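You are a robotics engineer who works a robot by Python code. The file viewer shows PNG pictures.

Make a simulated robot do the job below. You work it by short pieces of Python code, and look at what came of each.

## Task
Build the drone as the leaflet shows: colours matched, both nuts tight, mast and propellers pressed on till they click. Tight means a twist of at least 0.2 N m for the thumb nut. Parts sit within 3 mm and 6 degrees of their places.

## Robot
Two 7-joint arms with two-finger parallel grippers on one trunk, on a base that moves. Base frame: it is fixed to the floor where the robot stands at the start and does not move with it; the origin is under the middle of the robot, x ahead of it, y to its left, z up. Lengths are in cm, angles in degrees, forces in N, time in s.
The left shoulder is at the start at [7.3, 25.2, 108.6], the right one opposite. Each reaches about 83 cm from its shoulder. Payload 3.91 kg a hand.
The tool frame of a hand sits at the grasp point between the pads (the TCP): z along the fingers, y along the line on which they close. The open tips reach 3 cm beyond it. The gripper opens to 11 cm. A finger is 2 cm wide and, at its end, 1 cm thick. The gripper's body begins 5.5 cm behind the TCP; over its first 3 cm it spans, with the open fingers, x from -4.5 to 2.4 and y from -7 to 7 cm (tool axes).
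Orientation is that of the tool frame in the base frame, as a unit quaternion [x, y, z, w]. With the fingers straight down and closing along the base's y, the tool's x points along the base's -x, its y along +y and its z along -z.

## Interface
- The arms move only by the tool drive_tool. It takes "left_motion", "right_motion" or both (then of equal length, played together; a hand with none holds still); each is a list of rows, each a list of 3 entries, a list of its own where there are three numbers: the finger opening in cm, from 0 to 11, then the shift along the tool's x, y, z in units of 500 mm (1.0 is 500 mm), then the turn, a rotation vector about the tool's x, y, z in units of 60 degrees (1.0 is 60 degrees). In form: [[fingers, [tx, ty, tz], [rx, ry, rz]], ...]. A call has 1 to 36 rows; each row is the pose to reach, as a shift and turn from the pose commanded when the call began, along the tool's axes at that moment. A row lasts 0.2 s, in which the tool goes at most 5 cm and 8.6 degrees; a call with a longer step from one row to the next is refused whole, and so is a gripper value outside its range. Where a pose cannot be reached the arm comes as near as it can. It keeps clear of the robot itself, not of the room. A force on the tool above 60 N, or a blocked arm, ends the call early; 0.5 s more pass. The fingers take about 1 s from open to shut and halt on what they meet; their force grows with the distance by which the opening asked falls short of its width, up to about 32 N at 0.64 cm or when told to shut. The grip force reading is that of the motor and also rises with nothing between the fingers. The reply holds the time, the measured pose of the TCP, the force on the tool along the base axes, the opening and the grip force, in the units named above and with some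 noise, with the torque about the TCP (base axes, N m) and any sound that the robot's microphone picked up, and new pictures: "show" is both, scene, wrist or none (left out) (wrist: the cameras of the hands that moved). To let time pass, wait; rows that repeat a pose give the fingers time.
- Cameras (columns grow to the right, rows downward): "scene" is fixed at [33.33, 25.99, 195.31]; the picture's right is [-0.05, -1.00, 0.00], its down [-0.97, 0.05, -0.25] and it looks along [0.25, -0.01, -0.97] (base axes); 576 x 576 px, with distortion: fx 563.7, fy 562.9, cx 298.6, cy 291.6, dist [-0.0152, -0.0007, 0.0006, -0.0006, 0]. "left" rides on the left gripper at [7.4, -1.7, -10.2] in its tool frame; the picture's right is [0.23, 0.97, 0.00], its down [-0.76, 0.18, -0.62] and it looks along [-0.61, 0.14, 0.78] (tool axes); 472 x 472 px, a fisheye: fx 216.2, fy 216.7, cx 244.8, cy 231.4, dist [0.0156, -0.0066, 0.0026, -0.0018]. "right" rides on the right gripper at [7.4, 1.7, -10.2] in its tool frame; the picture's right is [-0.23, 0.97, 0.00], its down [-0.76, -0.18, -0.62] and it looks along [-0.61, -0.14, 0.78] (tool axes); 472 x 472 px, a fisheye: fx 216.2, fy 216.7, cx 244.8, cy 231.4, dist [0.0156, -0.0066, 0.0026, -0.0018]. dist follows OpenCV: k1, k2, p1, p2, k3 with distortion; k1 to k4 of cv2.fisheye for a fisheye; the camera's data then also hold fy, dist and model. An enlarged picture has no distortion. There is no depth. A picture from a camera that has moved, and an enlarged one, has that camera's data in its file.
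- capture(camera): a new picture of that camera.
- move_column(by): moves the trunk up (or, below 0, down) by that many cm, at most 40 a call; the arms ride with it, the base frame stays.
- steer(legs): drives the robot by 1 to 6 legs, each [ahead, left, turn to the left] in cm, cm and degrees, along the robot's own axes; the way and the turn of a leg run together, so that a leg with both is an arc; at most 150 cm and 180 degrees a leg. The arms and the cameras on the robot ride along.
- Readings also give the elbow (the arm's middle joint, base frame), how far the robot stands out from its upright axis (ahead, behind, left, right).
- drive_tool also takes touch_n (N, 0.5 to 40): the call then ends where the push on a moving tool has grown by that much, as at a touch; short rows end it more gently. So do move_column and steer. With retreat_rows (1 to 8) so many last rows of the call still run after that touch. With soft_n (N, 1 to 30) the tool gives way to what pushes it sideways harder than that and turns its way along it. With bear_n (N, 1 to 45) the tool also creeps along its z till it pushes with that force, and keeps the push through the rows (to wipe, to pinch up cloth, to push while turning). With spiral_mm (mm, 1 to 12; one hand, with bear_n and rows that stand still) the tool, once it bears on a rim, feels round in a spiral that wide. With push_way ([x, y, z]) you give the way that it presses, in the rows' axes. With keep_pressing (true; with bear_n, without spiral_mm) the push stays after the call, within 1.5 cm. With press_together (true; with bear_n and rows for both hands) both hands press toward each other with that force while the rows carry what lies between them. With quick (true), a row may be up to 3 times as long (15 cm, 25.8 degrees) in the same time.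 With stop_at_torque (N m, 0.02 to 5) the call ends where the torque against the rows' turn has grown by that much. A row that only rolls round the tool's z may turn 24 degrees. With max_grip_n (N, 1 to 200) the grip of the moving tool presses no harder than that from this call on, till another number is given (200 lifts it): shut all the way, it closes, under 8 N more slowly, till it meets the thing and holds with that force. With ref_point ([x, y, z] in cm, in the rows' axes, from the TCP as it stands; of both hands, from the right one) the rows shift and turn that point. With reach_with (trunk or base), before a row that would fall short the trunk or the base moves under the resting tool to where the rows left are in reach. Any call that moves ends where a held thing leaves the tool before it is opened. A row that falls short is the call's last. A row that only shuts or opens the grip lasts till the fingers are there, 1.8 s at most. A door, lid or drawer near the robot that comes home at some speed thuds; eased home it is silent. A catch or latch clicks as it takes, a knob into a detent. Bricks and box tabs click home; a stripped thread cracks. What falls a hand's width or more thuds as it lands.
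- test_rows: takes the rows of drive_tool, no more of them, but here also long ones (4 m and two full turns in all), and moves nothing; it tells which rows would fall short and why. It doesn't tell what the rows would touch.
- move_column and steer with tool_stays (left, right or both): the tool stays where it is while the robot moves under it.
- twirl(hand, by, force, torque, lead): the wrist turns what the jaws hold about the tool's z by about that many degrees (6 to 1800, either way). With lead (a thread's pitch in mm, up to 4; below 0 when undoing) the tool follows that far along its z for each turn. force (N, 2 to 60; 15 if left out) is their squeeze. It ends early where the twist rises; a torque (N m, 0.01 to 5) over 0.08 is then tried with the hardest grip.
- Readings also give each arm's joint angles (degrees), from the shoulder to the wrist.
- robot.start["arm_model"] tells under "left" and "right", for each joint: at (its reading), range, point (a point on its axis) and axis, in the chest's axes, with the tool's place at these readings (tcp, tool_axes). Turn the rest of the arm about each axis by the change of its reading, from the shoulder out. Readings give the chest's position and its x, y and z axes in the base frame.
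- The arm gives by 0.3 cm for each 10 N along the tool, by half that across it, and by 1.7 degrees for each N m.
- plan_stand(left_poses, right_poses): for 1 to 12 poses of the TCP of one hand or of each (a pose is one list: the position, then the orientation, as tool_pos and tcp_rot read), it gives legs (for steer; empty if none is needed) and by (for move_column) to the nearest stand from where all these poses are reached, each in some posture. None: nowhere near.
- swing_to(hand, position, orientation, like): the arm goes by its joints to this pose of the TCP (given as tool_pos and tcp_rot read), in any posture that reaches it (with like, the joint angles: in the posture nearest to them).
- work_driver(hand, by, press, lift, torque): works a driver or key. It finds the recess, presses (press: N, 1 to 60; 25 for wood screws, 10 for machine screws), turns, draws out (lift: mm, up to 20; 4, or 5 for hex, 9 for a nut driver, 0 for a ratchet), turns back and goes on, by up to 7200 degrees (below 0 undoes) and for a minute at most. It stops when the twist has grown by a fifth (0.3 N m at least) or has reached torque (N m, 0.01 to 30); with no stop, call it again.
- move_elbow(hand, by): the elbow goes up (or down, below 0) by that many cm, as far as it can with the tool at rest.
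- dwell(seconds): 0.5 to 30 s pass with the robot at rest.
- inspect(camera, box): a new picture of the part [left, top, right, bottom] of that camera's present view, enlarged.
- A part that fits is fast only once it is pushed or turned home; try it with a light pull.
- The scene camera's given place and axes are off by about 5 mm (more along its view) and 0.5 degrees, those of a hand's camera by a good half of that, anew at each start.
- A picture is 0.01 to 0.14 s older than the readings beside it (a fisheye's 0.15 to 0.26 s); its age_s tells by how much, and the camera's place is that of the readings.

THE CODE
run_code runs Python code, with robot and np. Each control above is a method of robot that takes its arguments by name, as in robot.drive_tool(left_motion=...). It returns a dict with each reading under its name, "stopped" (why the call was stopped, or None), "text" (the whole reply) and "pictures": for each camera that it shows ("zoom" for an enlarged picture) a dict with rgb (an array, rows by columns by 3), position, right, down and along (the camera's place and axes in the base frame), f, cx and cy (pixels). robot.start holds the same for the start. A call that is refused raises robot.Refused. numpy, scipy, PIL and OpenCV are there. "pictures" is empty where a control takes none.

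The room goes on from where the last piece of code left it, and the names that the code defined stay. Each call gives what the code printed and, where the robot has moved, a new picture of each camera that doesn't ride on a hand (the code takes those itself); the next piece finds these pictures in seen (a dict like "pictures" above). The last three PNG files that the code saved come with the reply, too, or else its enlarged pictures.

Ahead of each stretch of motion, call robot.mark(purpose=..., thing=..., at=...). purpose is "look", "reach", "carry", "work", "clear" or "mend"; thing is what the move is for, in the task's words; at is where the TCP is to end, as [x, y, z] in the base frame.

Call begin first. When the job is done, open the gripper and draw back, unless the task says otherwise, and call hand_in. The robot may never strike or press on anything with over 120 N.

Request:
begin()

```text
The code runs in /workdir/runs/start0.
t: 0.0
left_tool_pos: [37.05, 63.24, 100.95]
left_tcp_rot: [-0.001, 1.0, 0.0, 0.0]
left_ft_force: [0.0, 0.7, -0.7]
left_ft_torque: [-0.01, 0.01, 0.01]
left_width: 11.0
left_finger_force: 0.1
left_joint angles: [26.5, 135.4, -31.3, 90.1, -38.3, 64.7, 155.9]
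left_elbow: [11.49, 49.66, 130.8]
right_tool_pos: [35.43, -8.53, 112.05]
right_tcp_rot: [0.0, 1.0, 0.001, 0.001]
right_ft_force: [0.6, 0.7, -0.3]
right_ft_torque: [0.01, 0.02, -0.02]
right_width: 10.98
right_finger_force: 0.0
right_joint angles: [145.4, 27.7, -74.5, 114.6, -58.1, 103.6, -86.1]
right_elbow: [35.07, -38.06, 122.24]
trunk travel left (down, up): [-35.0, 16.4]
robot x, y, heading: [-0.01, 0.2, -0.0]
stands out: [43.1, 30.6, 70.1, 44.8]
chest position: [5.61, 0.02, 109.68]
chest axes: [[0.8595, 0.0, -0.5112], [0.0, 1.0, 0.0], [0.5112, 0.0, 0.8595]]
at 0 s; pictures: scene
```

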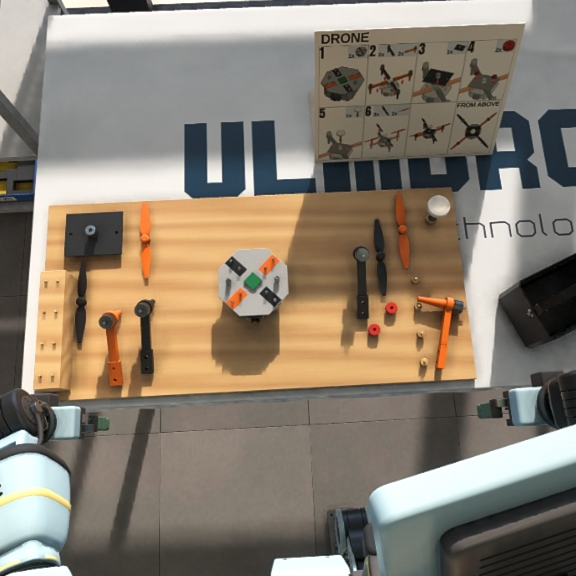

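```python
from PIL import Image
import cv2, json
def save(p,name,scale=1):
    im=Image.fromarray(p['rgb'])
    if scale!=1: im=im.resize((int(im.width*scale),int(im.height*scale)),Image.LANCZOS)
    im.save(name)
r=robot.inspect(camera='scene',box=[305,15,535,175])
print(r['text']); print({k:v for k,v in r['pictures']['zoom'].items() if k!='rgb'}, r['pictures']['zoom']['rgb'].shape)
save(r['pictures']['zoom'],'leaf.png',2)
print(robot.start.keys())
print(robot.start['arm_model'])
print({k:v for k,v in robot.start['pictures']['scene'].items() if k!='rgb'})
```

```text
2.48 times; it has an f, cx and cy of its own
{'position': array([ 33.33,  25.99, 195.31]), 'right': array([-0.0479, -0.9989,  0.    ]), 'down': array([-0.9673,  0.0464, -0.2492]), 'along': array([ 0.2489, -0.0119, -0.9685]), 'f': 1399.6, 'cx': -16.0, 'cy': 752.5, 'age_s': 0.036} (576, 576, 3)
dict_keys(['stopped', 'text', 't', 'left_tool_pos', 'left_tcp_rot', 'left_ft_force', 'left_ft_torque', 'left_width', 'left_finger_force', 'left_joint angles', 'left_elbow', 'right_tool_pos', 'right_tcp_rot', 'right_ft_force', 'right_ft_torque', 'right_width', 'right_finger_force', 'right_joint angles', 'right_elbow', 'trunk travel left (down, up)', 'robot x, y, heading', 'stands out', 'chest position', 'chest axes', 'pictures', 'arm_model'])
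{'left': {'at': [26.55, 135.39, -31.3, 90.06, -38.27, 64.71, 155.88], 'range': [[-66.0, 170.0], [-23.0, 147.0], [-147.0, 147.0], [2.0, 144.0], [-164.0, 164.0], [-115.0, 115.0], [-172.0, 172.0]], 'point': [[2.0, 18.2, 0.0], [2.0, 25.2, 0.0], [-1.18, 32.21, 6.36], [-5.81, 49.68, 21.36], [2.36, 55.42, 23.81], [21.74, 63.13, 24.95], [24.55, 63.13, 20.23]], 'axis': [[0.0, -1.0, 0.0], [0.8946, 0.0, 0.4469], [0.3182, -0.7023, -0.6368], [-0.1966, 0.6083, -0.769], [-0.9278, -0.3692, -0.0548], [-0.3508, 0.9128, -0.2092], [-0.5114, 0.0004, 0.8593]], 'slides': [False, False, False, False, False, False, False], 'tcp': [31.46, 63.12, 8.63], 'tool_axes': [[-0.8593, 0.0003, -0.5114], [0.0004, 1.0, -0.0002], [0.5114, -0.0004, -0.8593]]}, 'right': {'at': [145.4, 27.68, -74.54, 114.58, -58.13, 103.58, -86.12], 'range': [[-66.0, 170.0], [-23.0, 147.0], [-147.0, 147.0], [2.0, 144.0], [-164.0, 164.0], [-115.0, 115.0], [-172.0, 172.0]], 'point': [[2.0, -18.2, 0.0], [2.0, -25.2, 0.0], [7.02, -29.84, 7.28], [18.84, -38.1, 25.82], [18.51, -28.77, 30.12], [14.8, -8.52, 33.67], [17.62, -8.51, 28.94]], 'axis': [[0.0, -1.0, 0.0], [0.8231, 0.0, -0.5679], [0.5029, -0.4645, 0.7289], [-0.8636, -0.2361, 0.4454], [-0.1776, 0.9694, 0.1696], [-0.8567, -0.0674, -0.5114], [0.5125, 0.002, -0.8587]], 'slides': [False, False, False, False, False, False, False], 'tcp': [24.54, -8.48, 17.35], 'tool_axes': [[-0.8587, 0.0002, -0.5125], [-0.0008, 1.0, 0.0019], [0.5125, 0.002, -0.8587]]}}
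{'position': array([ 33.33,  25.99, 195.31]), 'right': array([-0.0479, -0.9989,  0.    ]), 'down': array([-0.9673,  0.0464, -0.2492]), 'along': array([ 0.2489, -0.0119, -0.9685]), 'f': 563.7, 'cx': 298.6, 'cy': 291.6, 'fy': 562.9, 'dist': array([-0.0152, -0.0007,  0.0006, -0.0006,  0.    ]), 'model': 'radial', 'age_s': 0.036}
at 0 s; pictures: leaf.png
```

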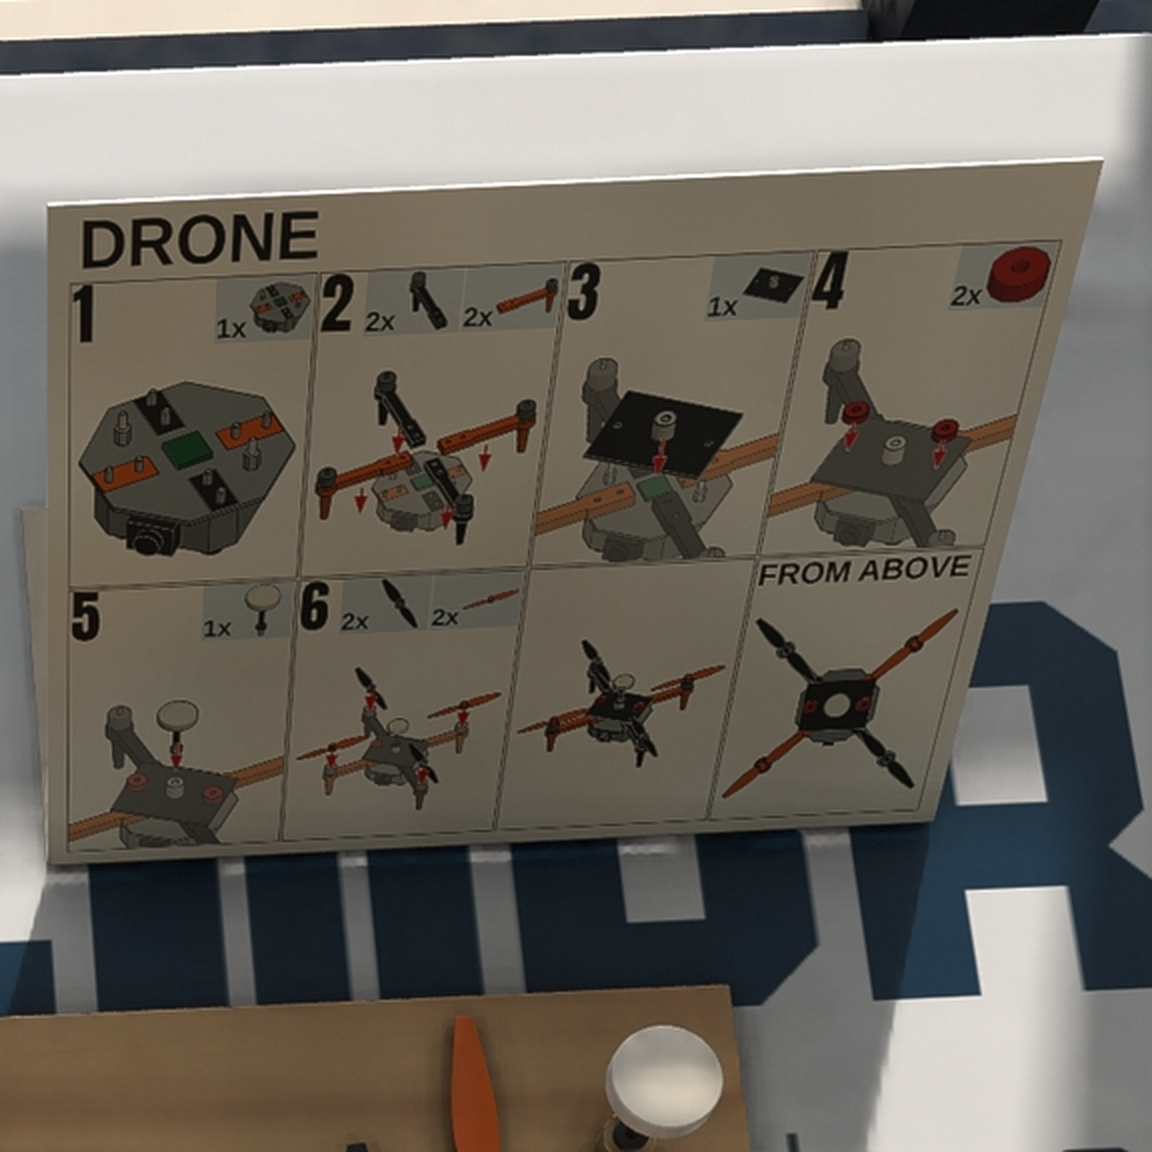

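```python
def zoom(box,name,cam='scene',scale=2,gain=1.0):
    r=robot.inspect(camera=cam,box=box)
    p=r['pictures']['zoom']
    q=dict(p)
    if gain!=1: q['rgb']=np.clip(p['rgb'].astype(float)*gain,0,255).astype(np.uint8)
    save(q,name,scale)
    return p
zoom([315,40,415,110],'l1.png',gain=1.8)
zoom([410,35,520,110],'l2.png',gain=1.8)
zoom([312,95,412,165],'l3.png',gain=1.8)
```

```text
at 0 s; pictures: l1.png, l2.png, l3.png
```

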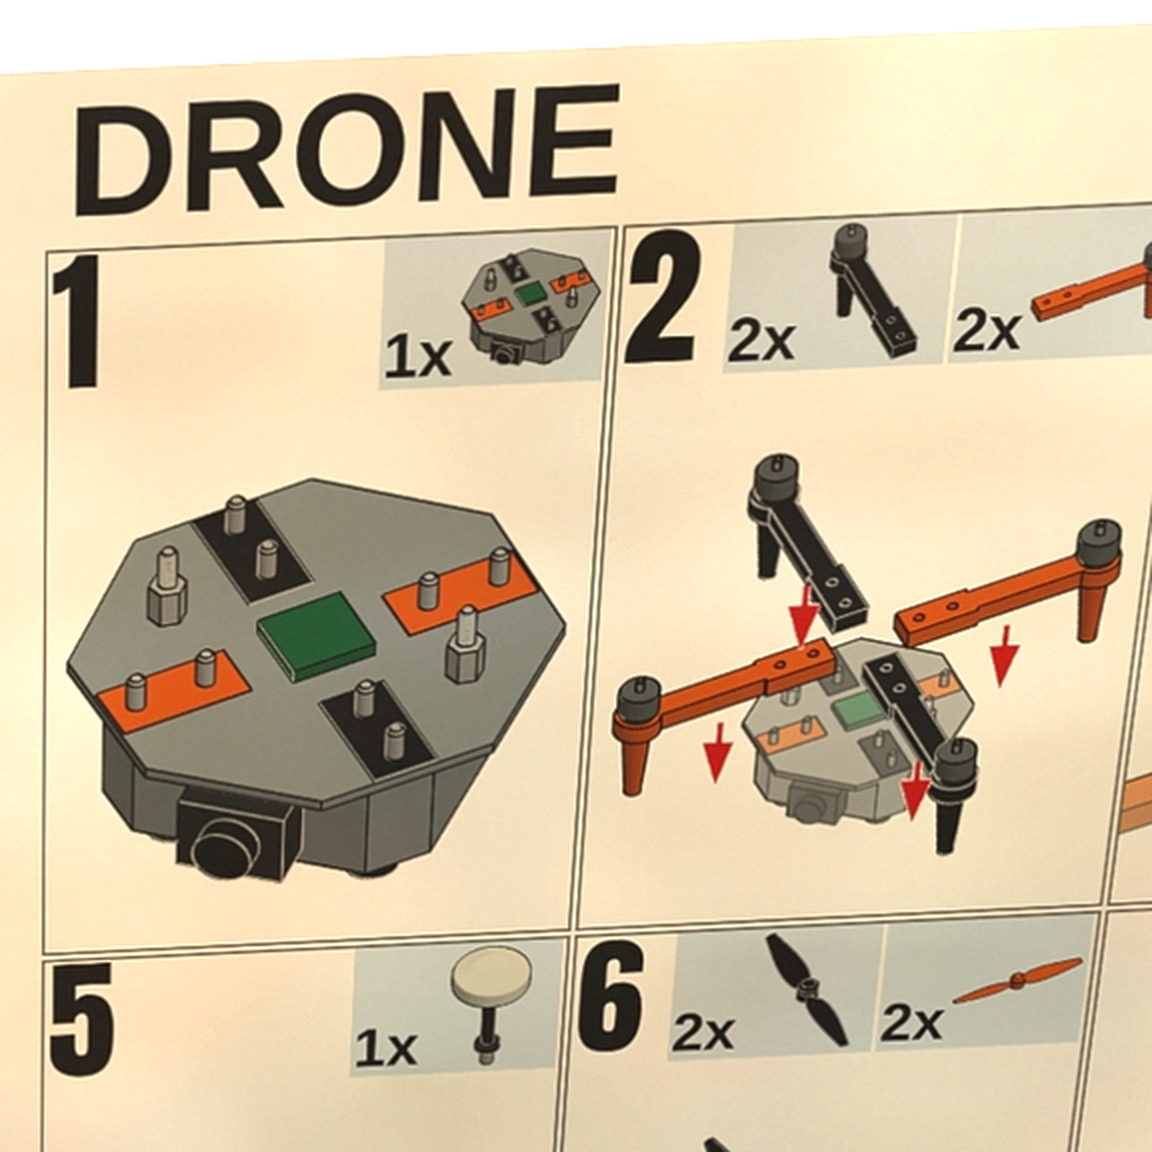

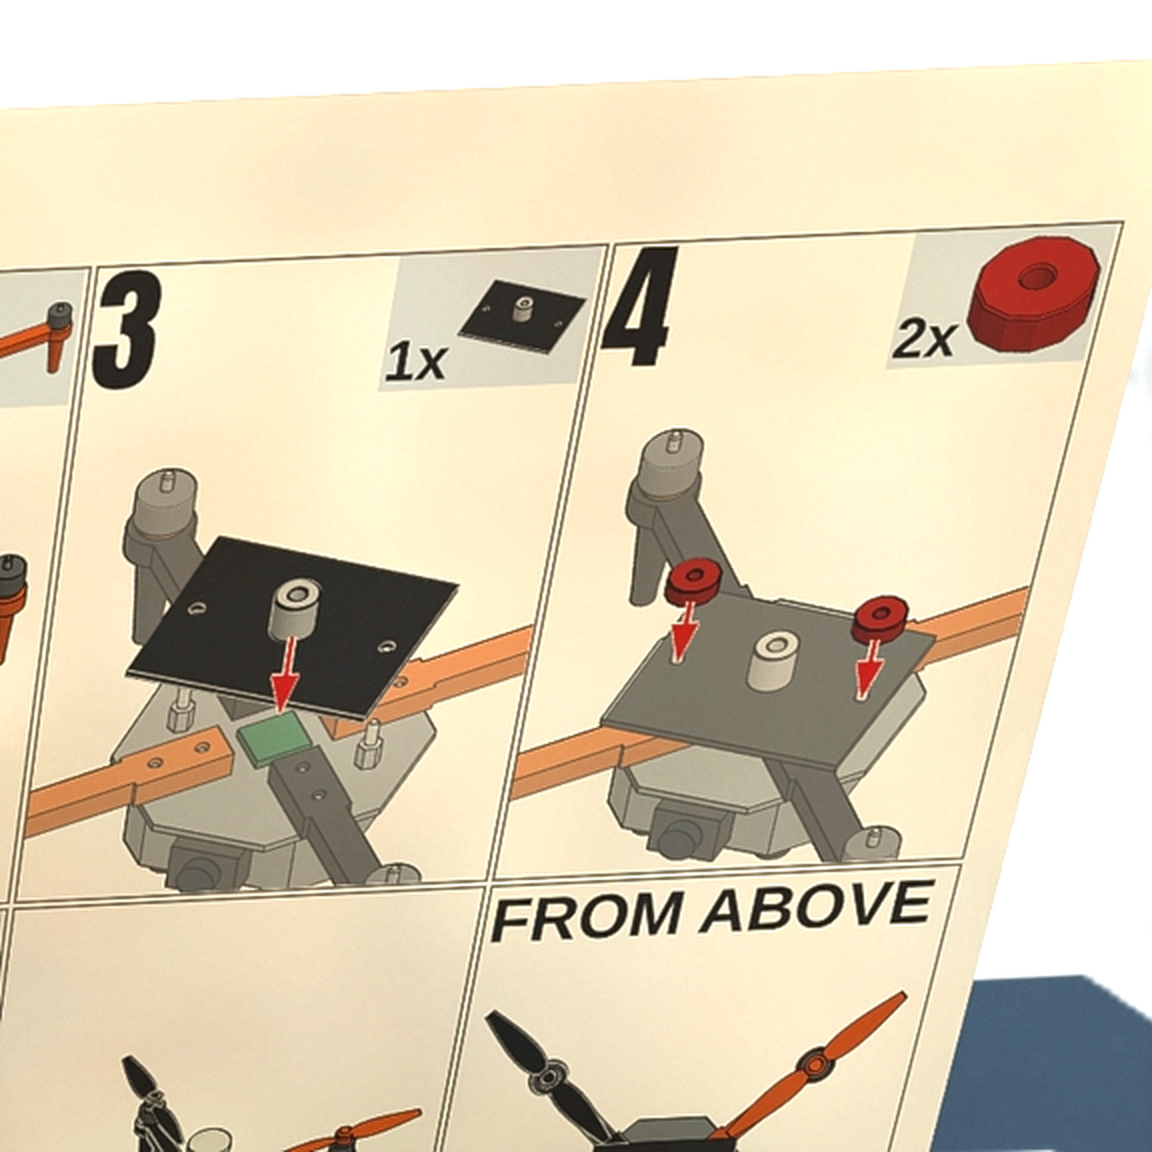

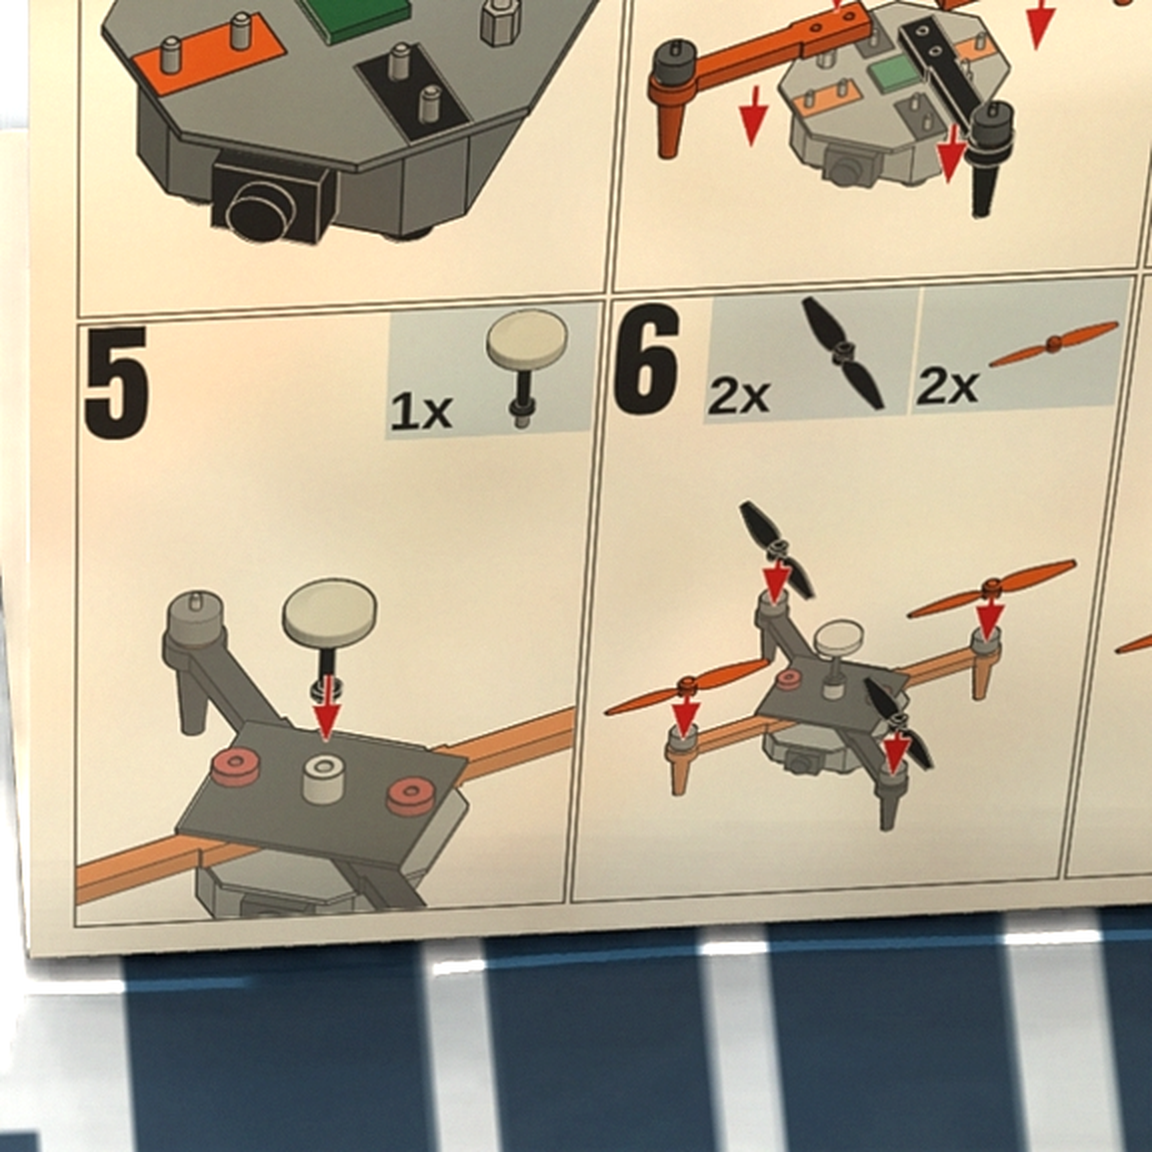

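```python
zoom([405,85,505,165],'l4.png',gain=1.8)
Z_hub=zoom([205,235,301,331],'hub.png')
Z_left=zoom([25,195,185,395],'left.png')
```

```text
at 0 s; pictures: l4.png, hub.png, left.png
```

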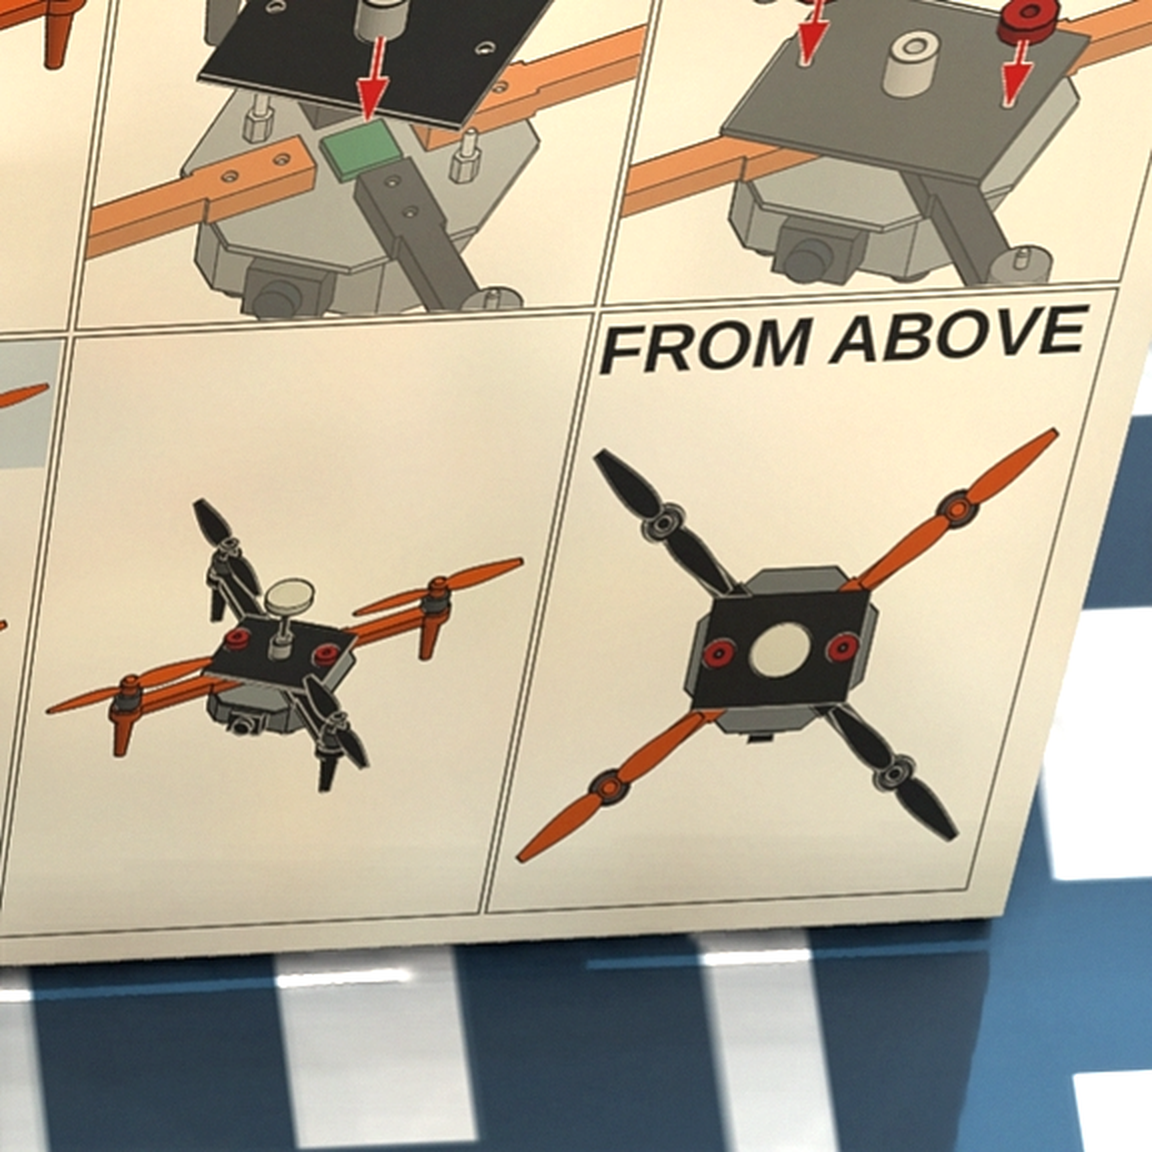

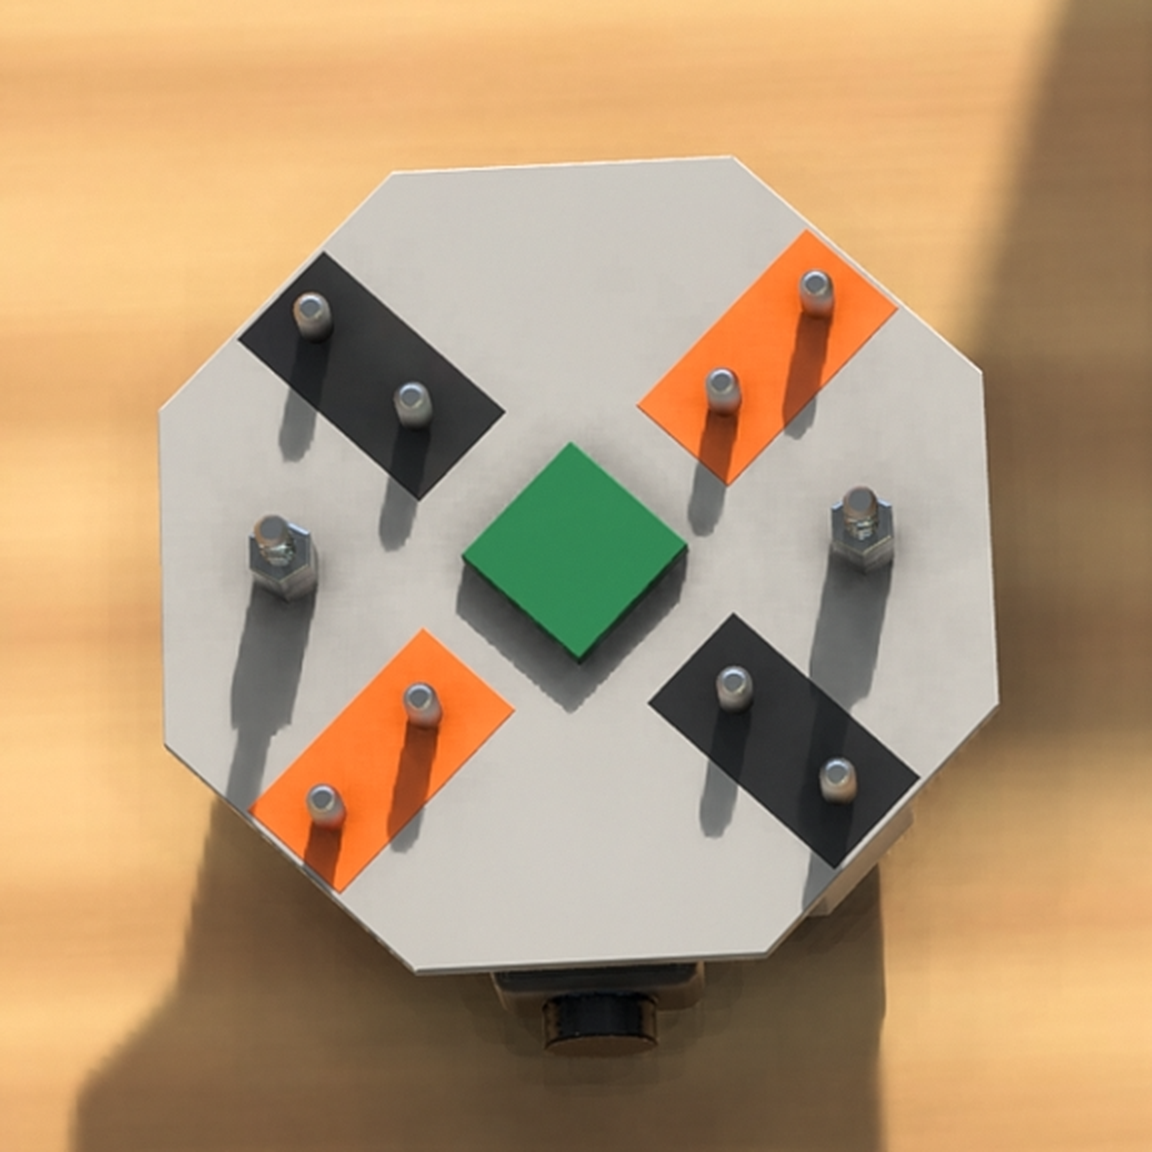

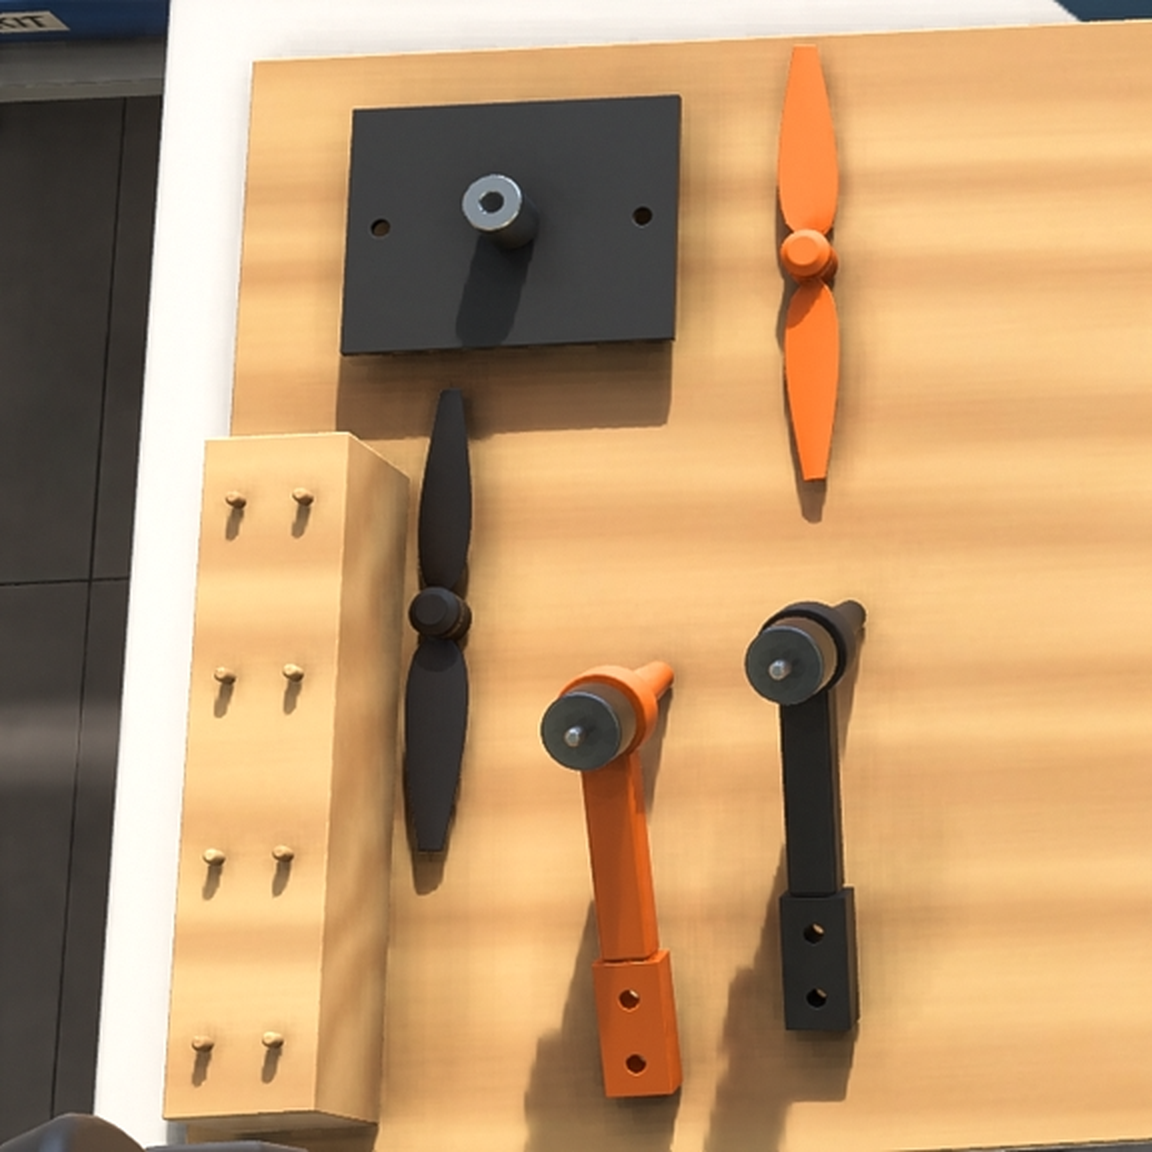

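```python
Z_r0=zoom([320,185,485,385],'r0.png')
Z_r1=zoom([380,280,476,376],'r1.png')
Z_r2=zoom([365,185,461,281],'r2.png')
```

```text
at 0 s; pictures: r0.png, r1.png, r2.png
```

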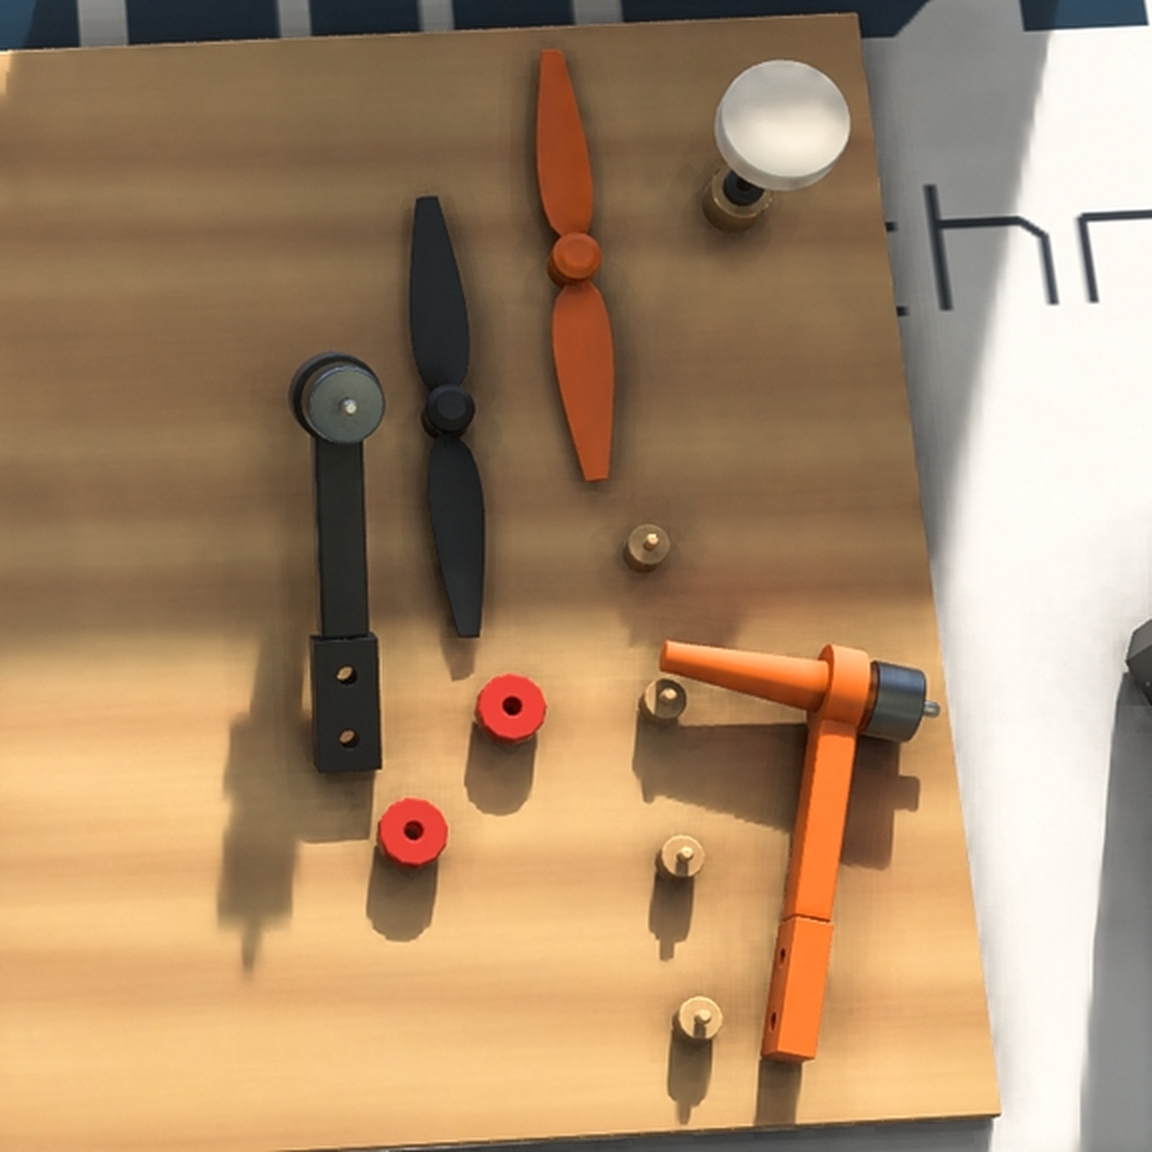

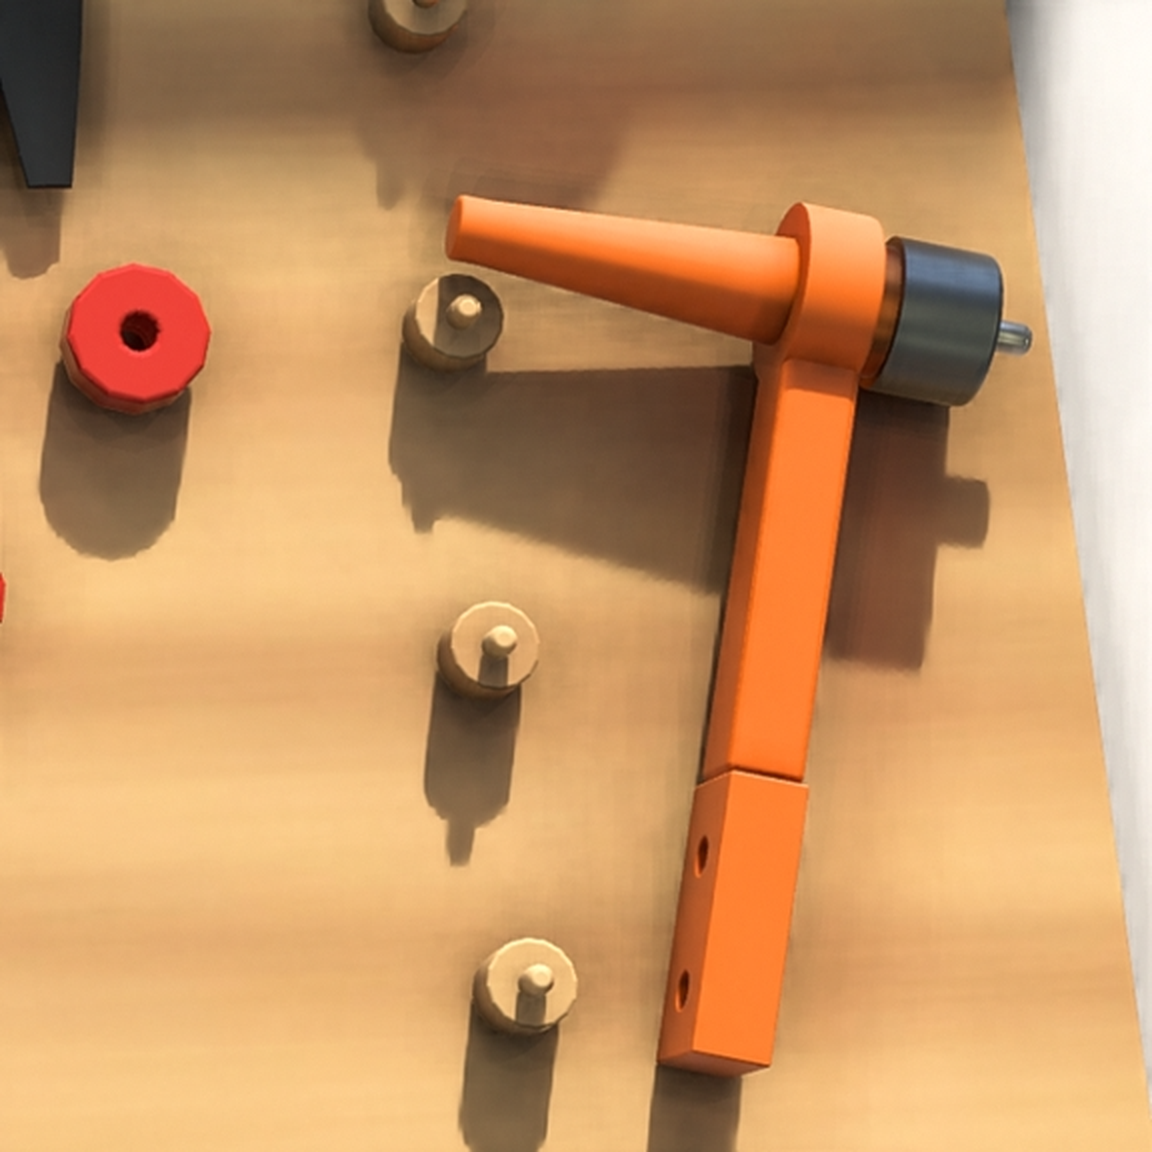

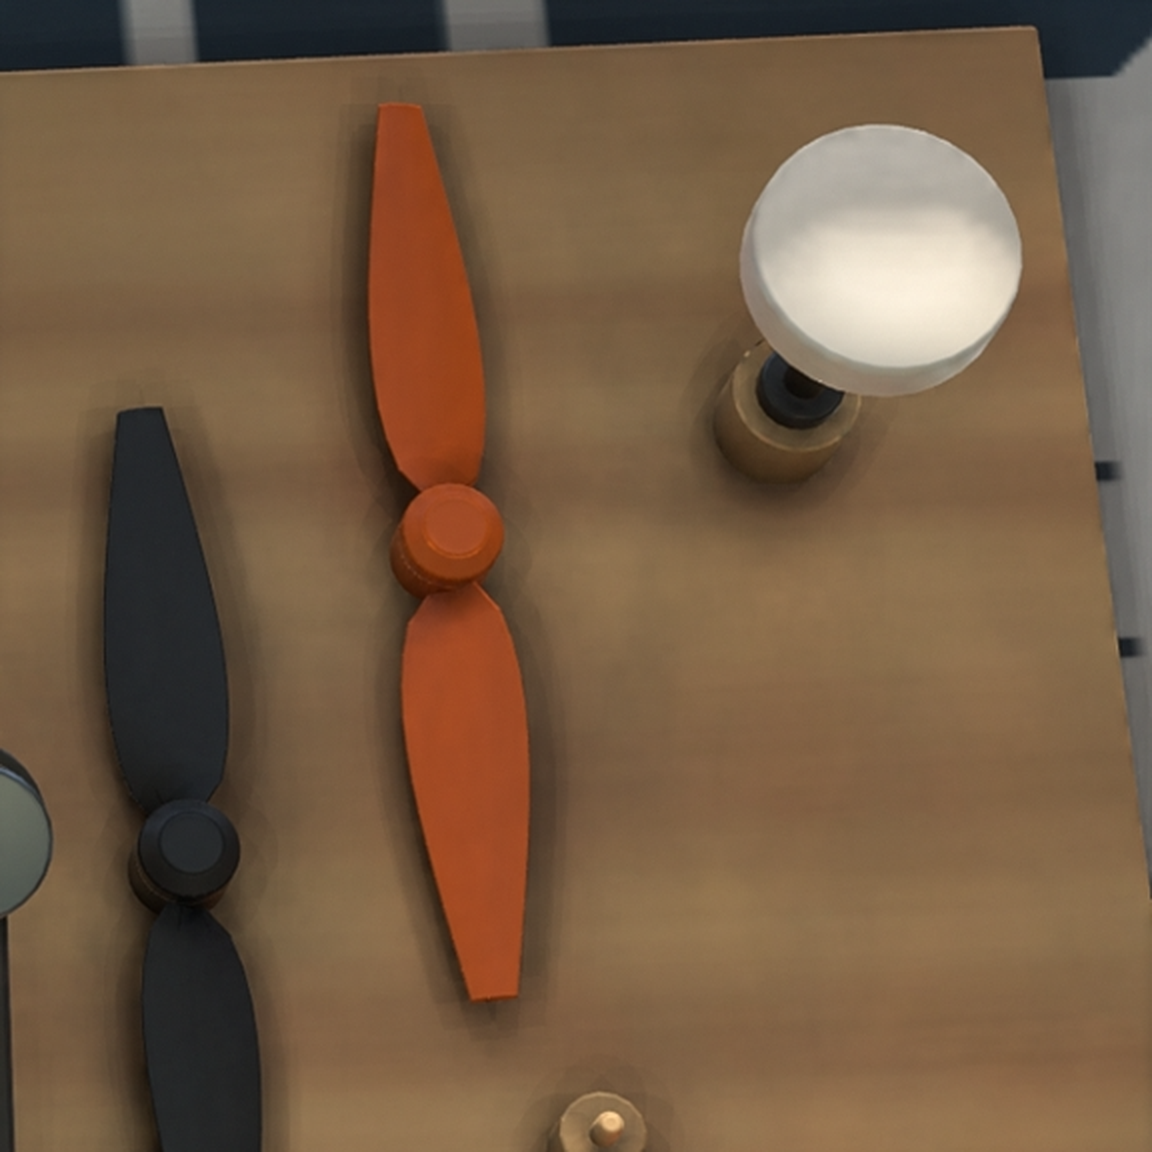

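```python
rl=robot.capture(camera='left'); rr=robot.capture(camera='right')
PL0=rl['pictures']['left']; PR0=rr['pictures']['right']
save(PL0,'pl.png',2); save(PR0,'pr.png',2)
print({k:v for k,v in PL0.items() if k!='rgb'}); print({k:v for k,v in PR0.items() if k!='rgb'})
print(rl['text'])
```

```text
{'position': array([ 29.62,  61.37, 111.28]), 'right': array([-0.2266,  0.974 , -0.0016]), 'down': array([0.7621, 0.1782, 0.6225]), 'along': array([ 0.6067,  0.1398, -0.7826]), 'f': 216.2, 'cx': 244.8, 'cy': 231.4, 'fy': 216.7, 'dist': array([ 0.0156, -0.0066,  0.0026, -0.0018]), 'model': 'fisheye', 'age_s': 0.243}
{'position': array([ 28.25,  -6.65, 122.31]), 'right': array([0.2282, 0.9736, 0.0017]), 'down': array([ 0.7601, -0.1793,  0.6246]), 'along': array([ 0.6084, -0.1413, -0.781 ]), 'f': 216.2, 'cx': 244.8, 'cy': 231.4, 'fy': 216.7, 'dist': array([ 0.0156, -0.0066,  0.0026, -0.0018]), 'model': 'fisheye', 'age_s': 0.185}
taken
at 0 s; pictures: pl.png, pr.png
```

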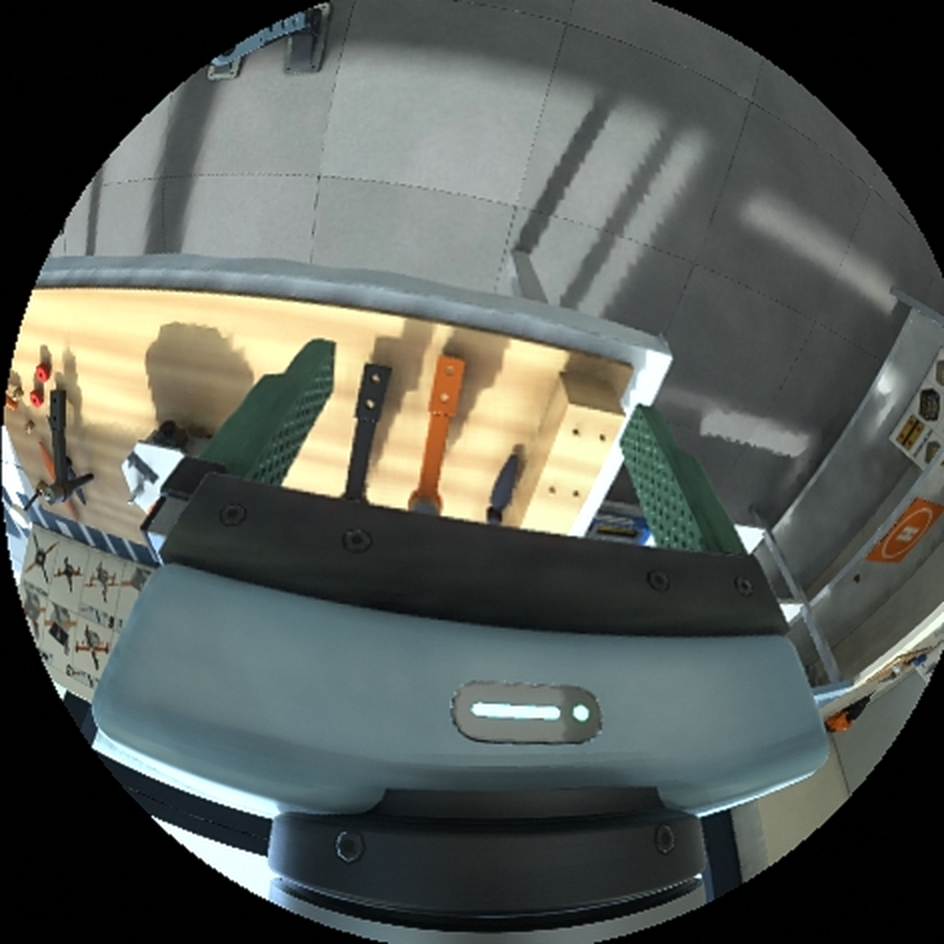

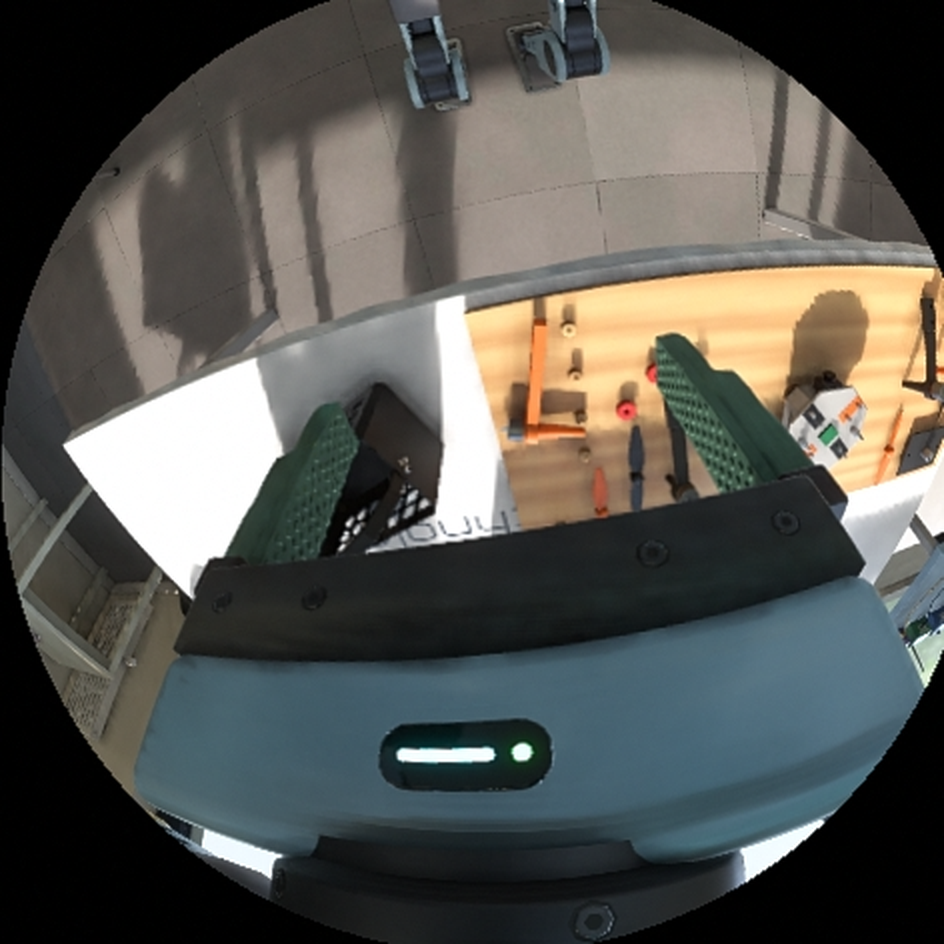

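```python
import pickle
from scipy.spatial.transform import Rotation as Rot
from scipy.optimize import least_squares
np.set_printoptions(precision=3,suppress=True,linewidth=150)
PICS={}
STATE={}
def upd(r):
    for k,v in r.items():
        if k not in('pictures','text','arm_model'): STATE[k]=v
upd(robot.start)
def Z(cam,box,name,scale=2,gain=1.0,show=True,gamma=1.0):
    r=robot.inspect(camera=cam,box=[int(round(b)) for b in box])
    p=dict(r['pictures']['zoom']); p['cam']=cam; p['scale']=scale
    if cam!='scene':
        p['tpos']=np.array(STATE[cam+'_tool_pos'],float); p['trot']=np.array(STATE[cam+'_tcp_rot'],float)
    PICS[name]=p
    if show:
        q=dict(p); q['rgb']=np.clip(255*((p['rgb'].astype(float)*gain)/255)**gamma,0,255).astype(np.uint8)
        save(q,name+'.png',scale)
    return p
p=Z('left',[160,160,330,280],'L0a'); print({k:v for k,v in p.items() if k!='rgb'},p['rgb'].shape)
p=Z('right',[230,140,350,260],'R0a'); print({k:v for k,v in p.items() if k!='rgb'},p['rgb'].shape)
p=Z('right',[372,165,462,255],'R0b'); print({k:v for k,v in p.items() if k!='rgb'},p['rgb'].shape)
print(r.keys())
```

```text
{'position': array([ 29.62,  61.37, 111.28]), 'right': array([-0.227,  0.974, -0.002]), 'down': array([0.762, 0.178, 0.623]), 'along': array([ 0.607,  0.14 , -0.783]), 'f': 548.7, 'cx': 235.2, 'cy': 268.9, 'age_s': 0.243, 'cam': 'left', 'scale': 2, 'tpos': array([ 37.05,  63.24, 100.95]), 'trot': array([-0.001,  1.   ,  0.   ,  0.   ])} (472, 472, 3)
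{'position': array([ 28.25,  -6.65, 122.31]), 'right': array([0.228, 0.974, 0.002]), 'down': array([ 0.76 , -0.179,  0.625]), 'along': array([ 0.608, -0.141, -0.781]), 'f': 741.9, 'cx': 53.7, 'cy': 363.8, 'age_s': 0.185, 'cam': 'right', 'scale': 2, 'tpos': array([ 35.43,  -8.53, 112.05]), 'trot': array([0.   , 1.   , 0.001, 0.001])} (472, 472, 3)
{'position': array([ 28.25,  -6.65, 122.31]), 'right': array([0.228, 0.974, 0.002]), 'down': array([ 0.76 , -0.179,  0.625]), 'along': array([ 0.608, -0.141, -0.781]), 'f': 489.7, 'cx': -326.3, 'cy': 316.3, 'age_s': 0.185, 'cam': 'right', 'scale': 2, 'tpos': array([ 35.43,  -8.53, 112.05]), 'trot': array([0.   , 1.   , 0.001, 0.001])} (472, 472, 3)
dict_keys(['stopped', 'text', '2.48 times; it has an f, cx and cy of its own', 'pictures'])
at 0 s; pictures: L0a.png, R0a.png, R0b.png
```

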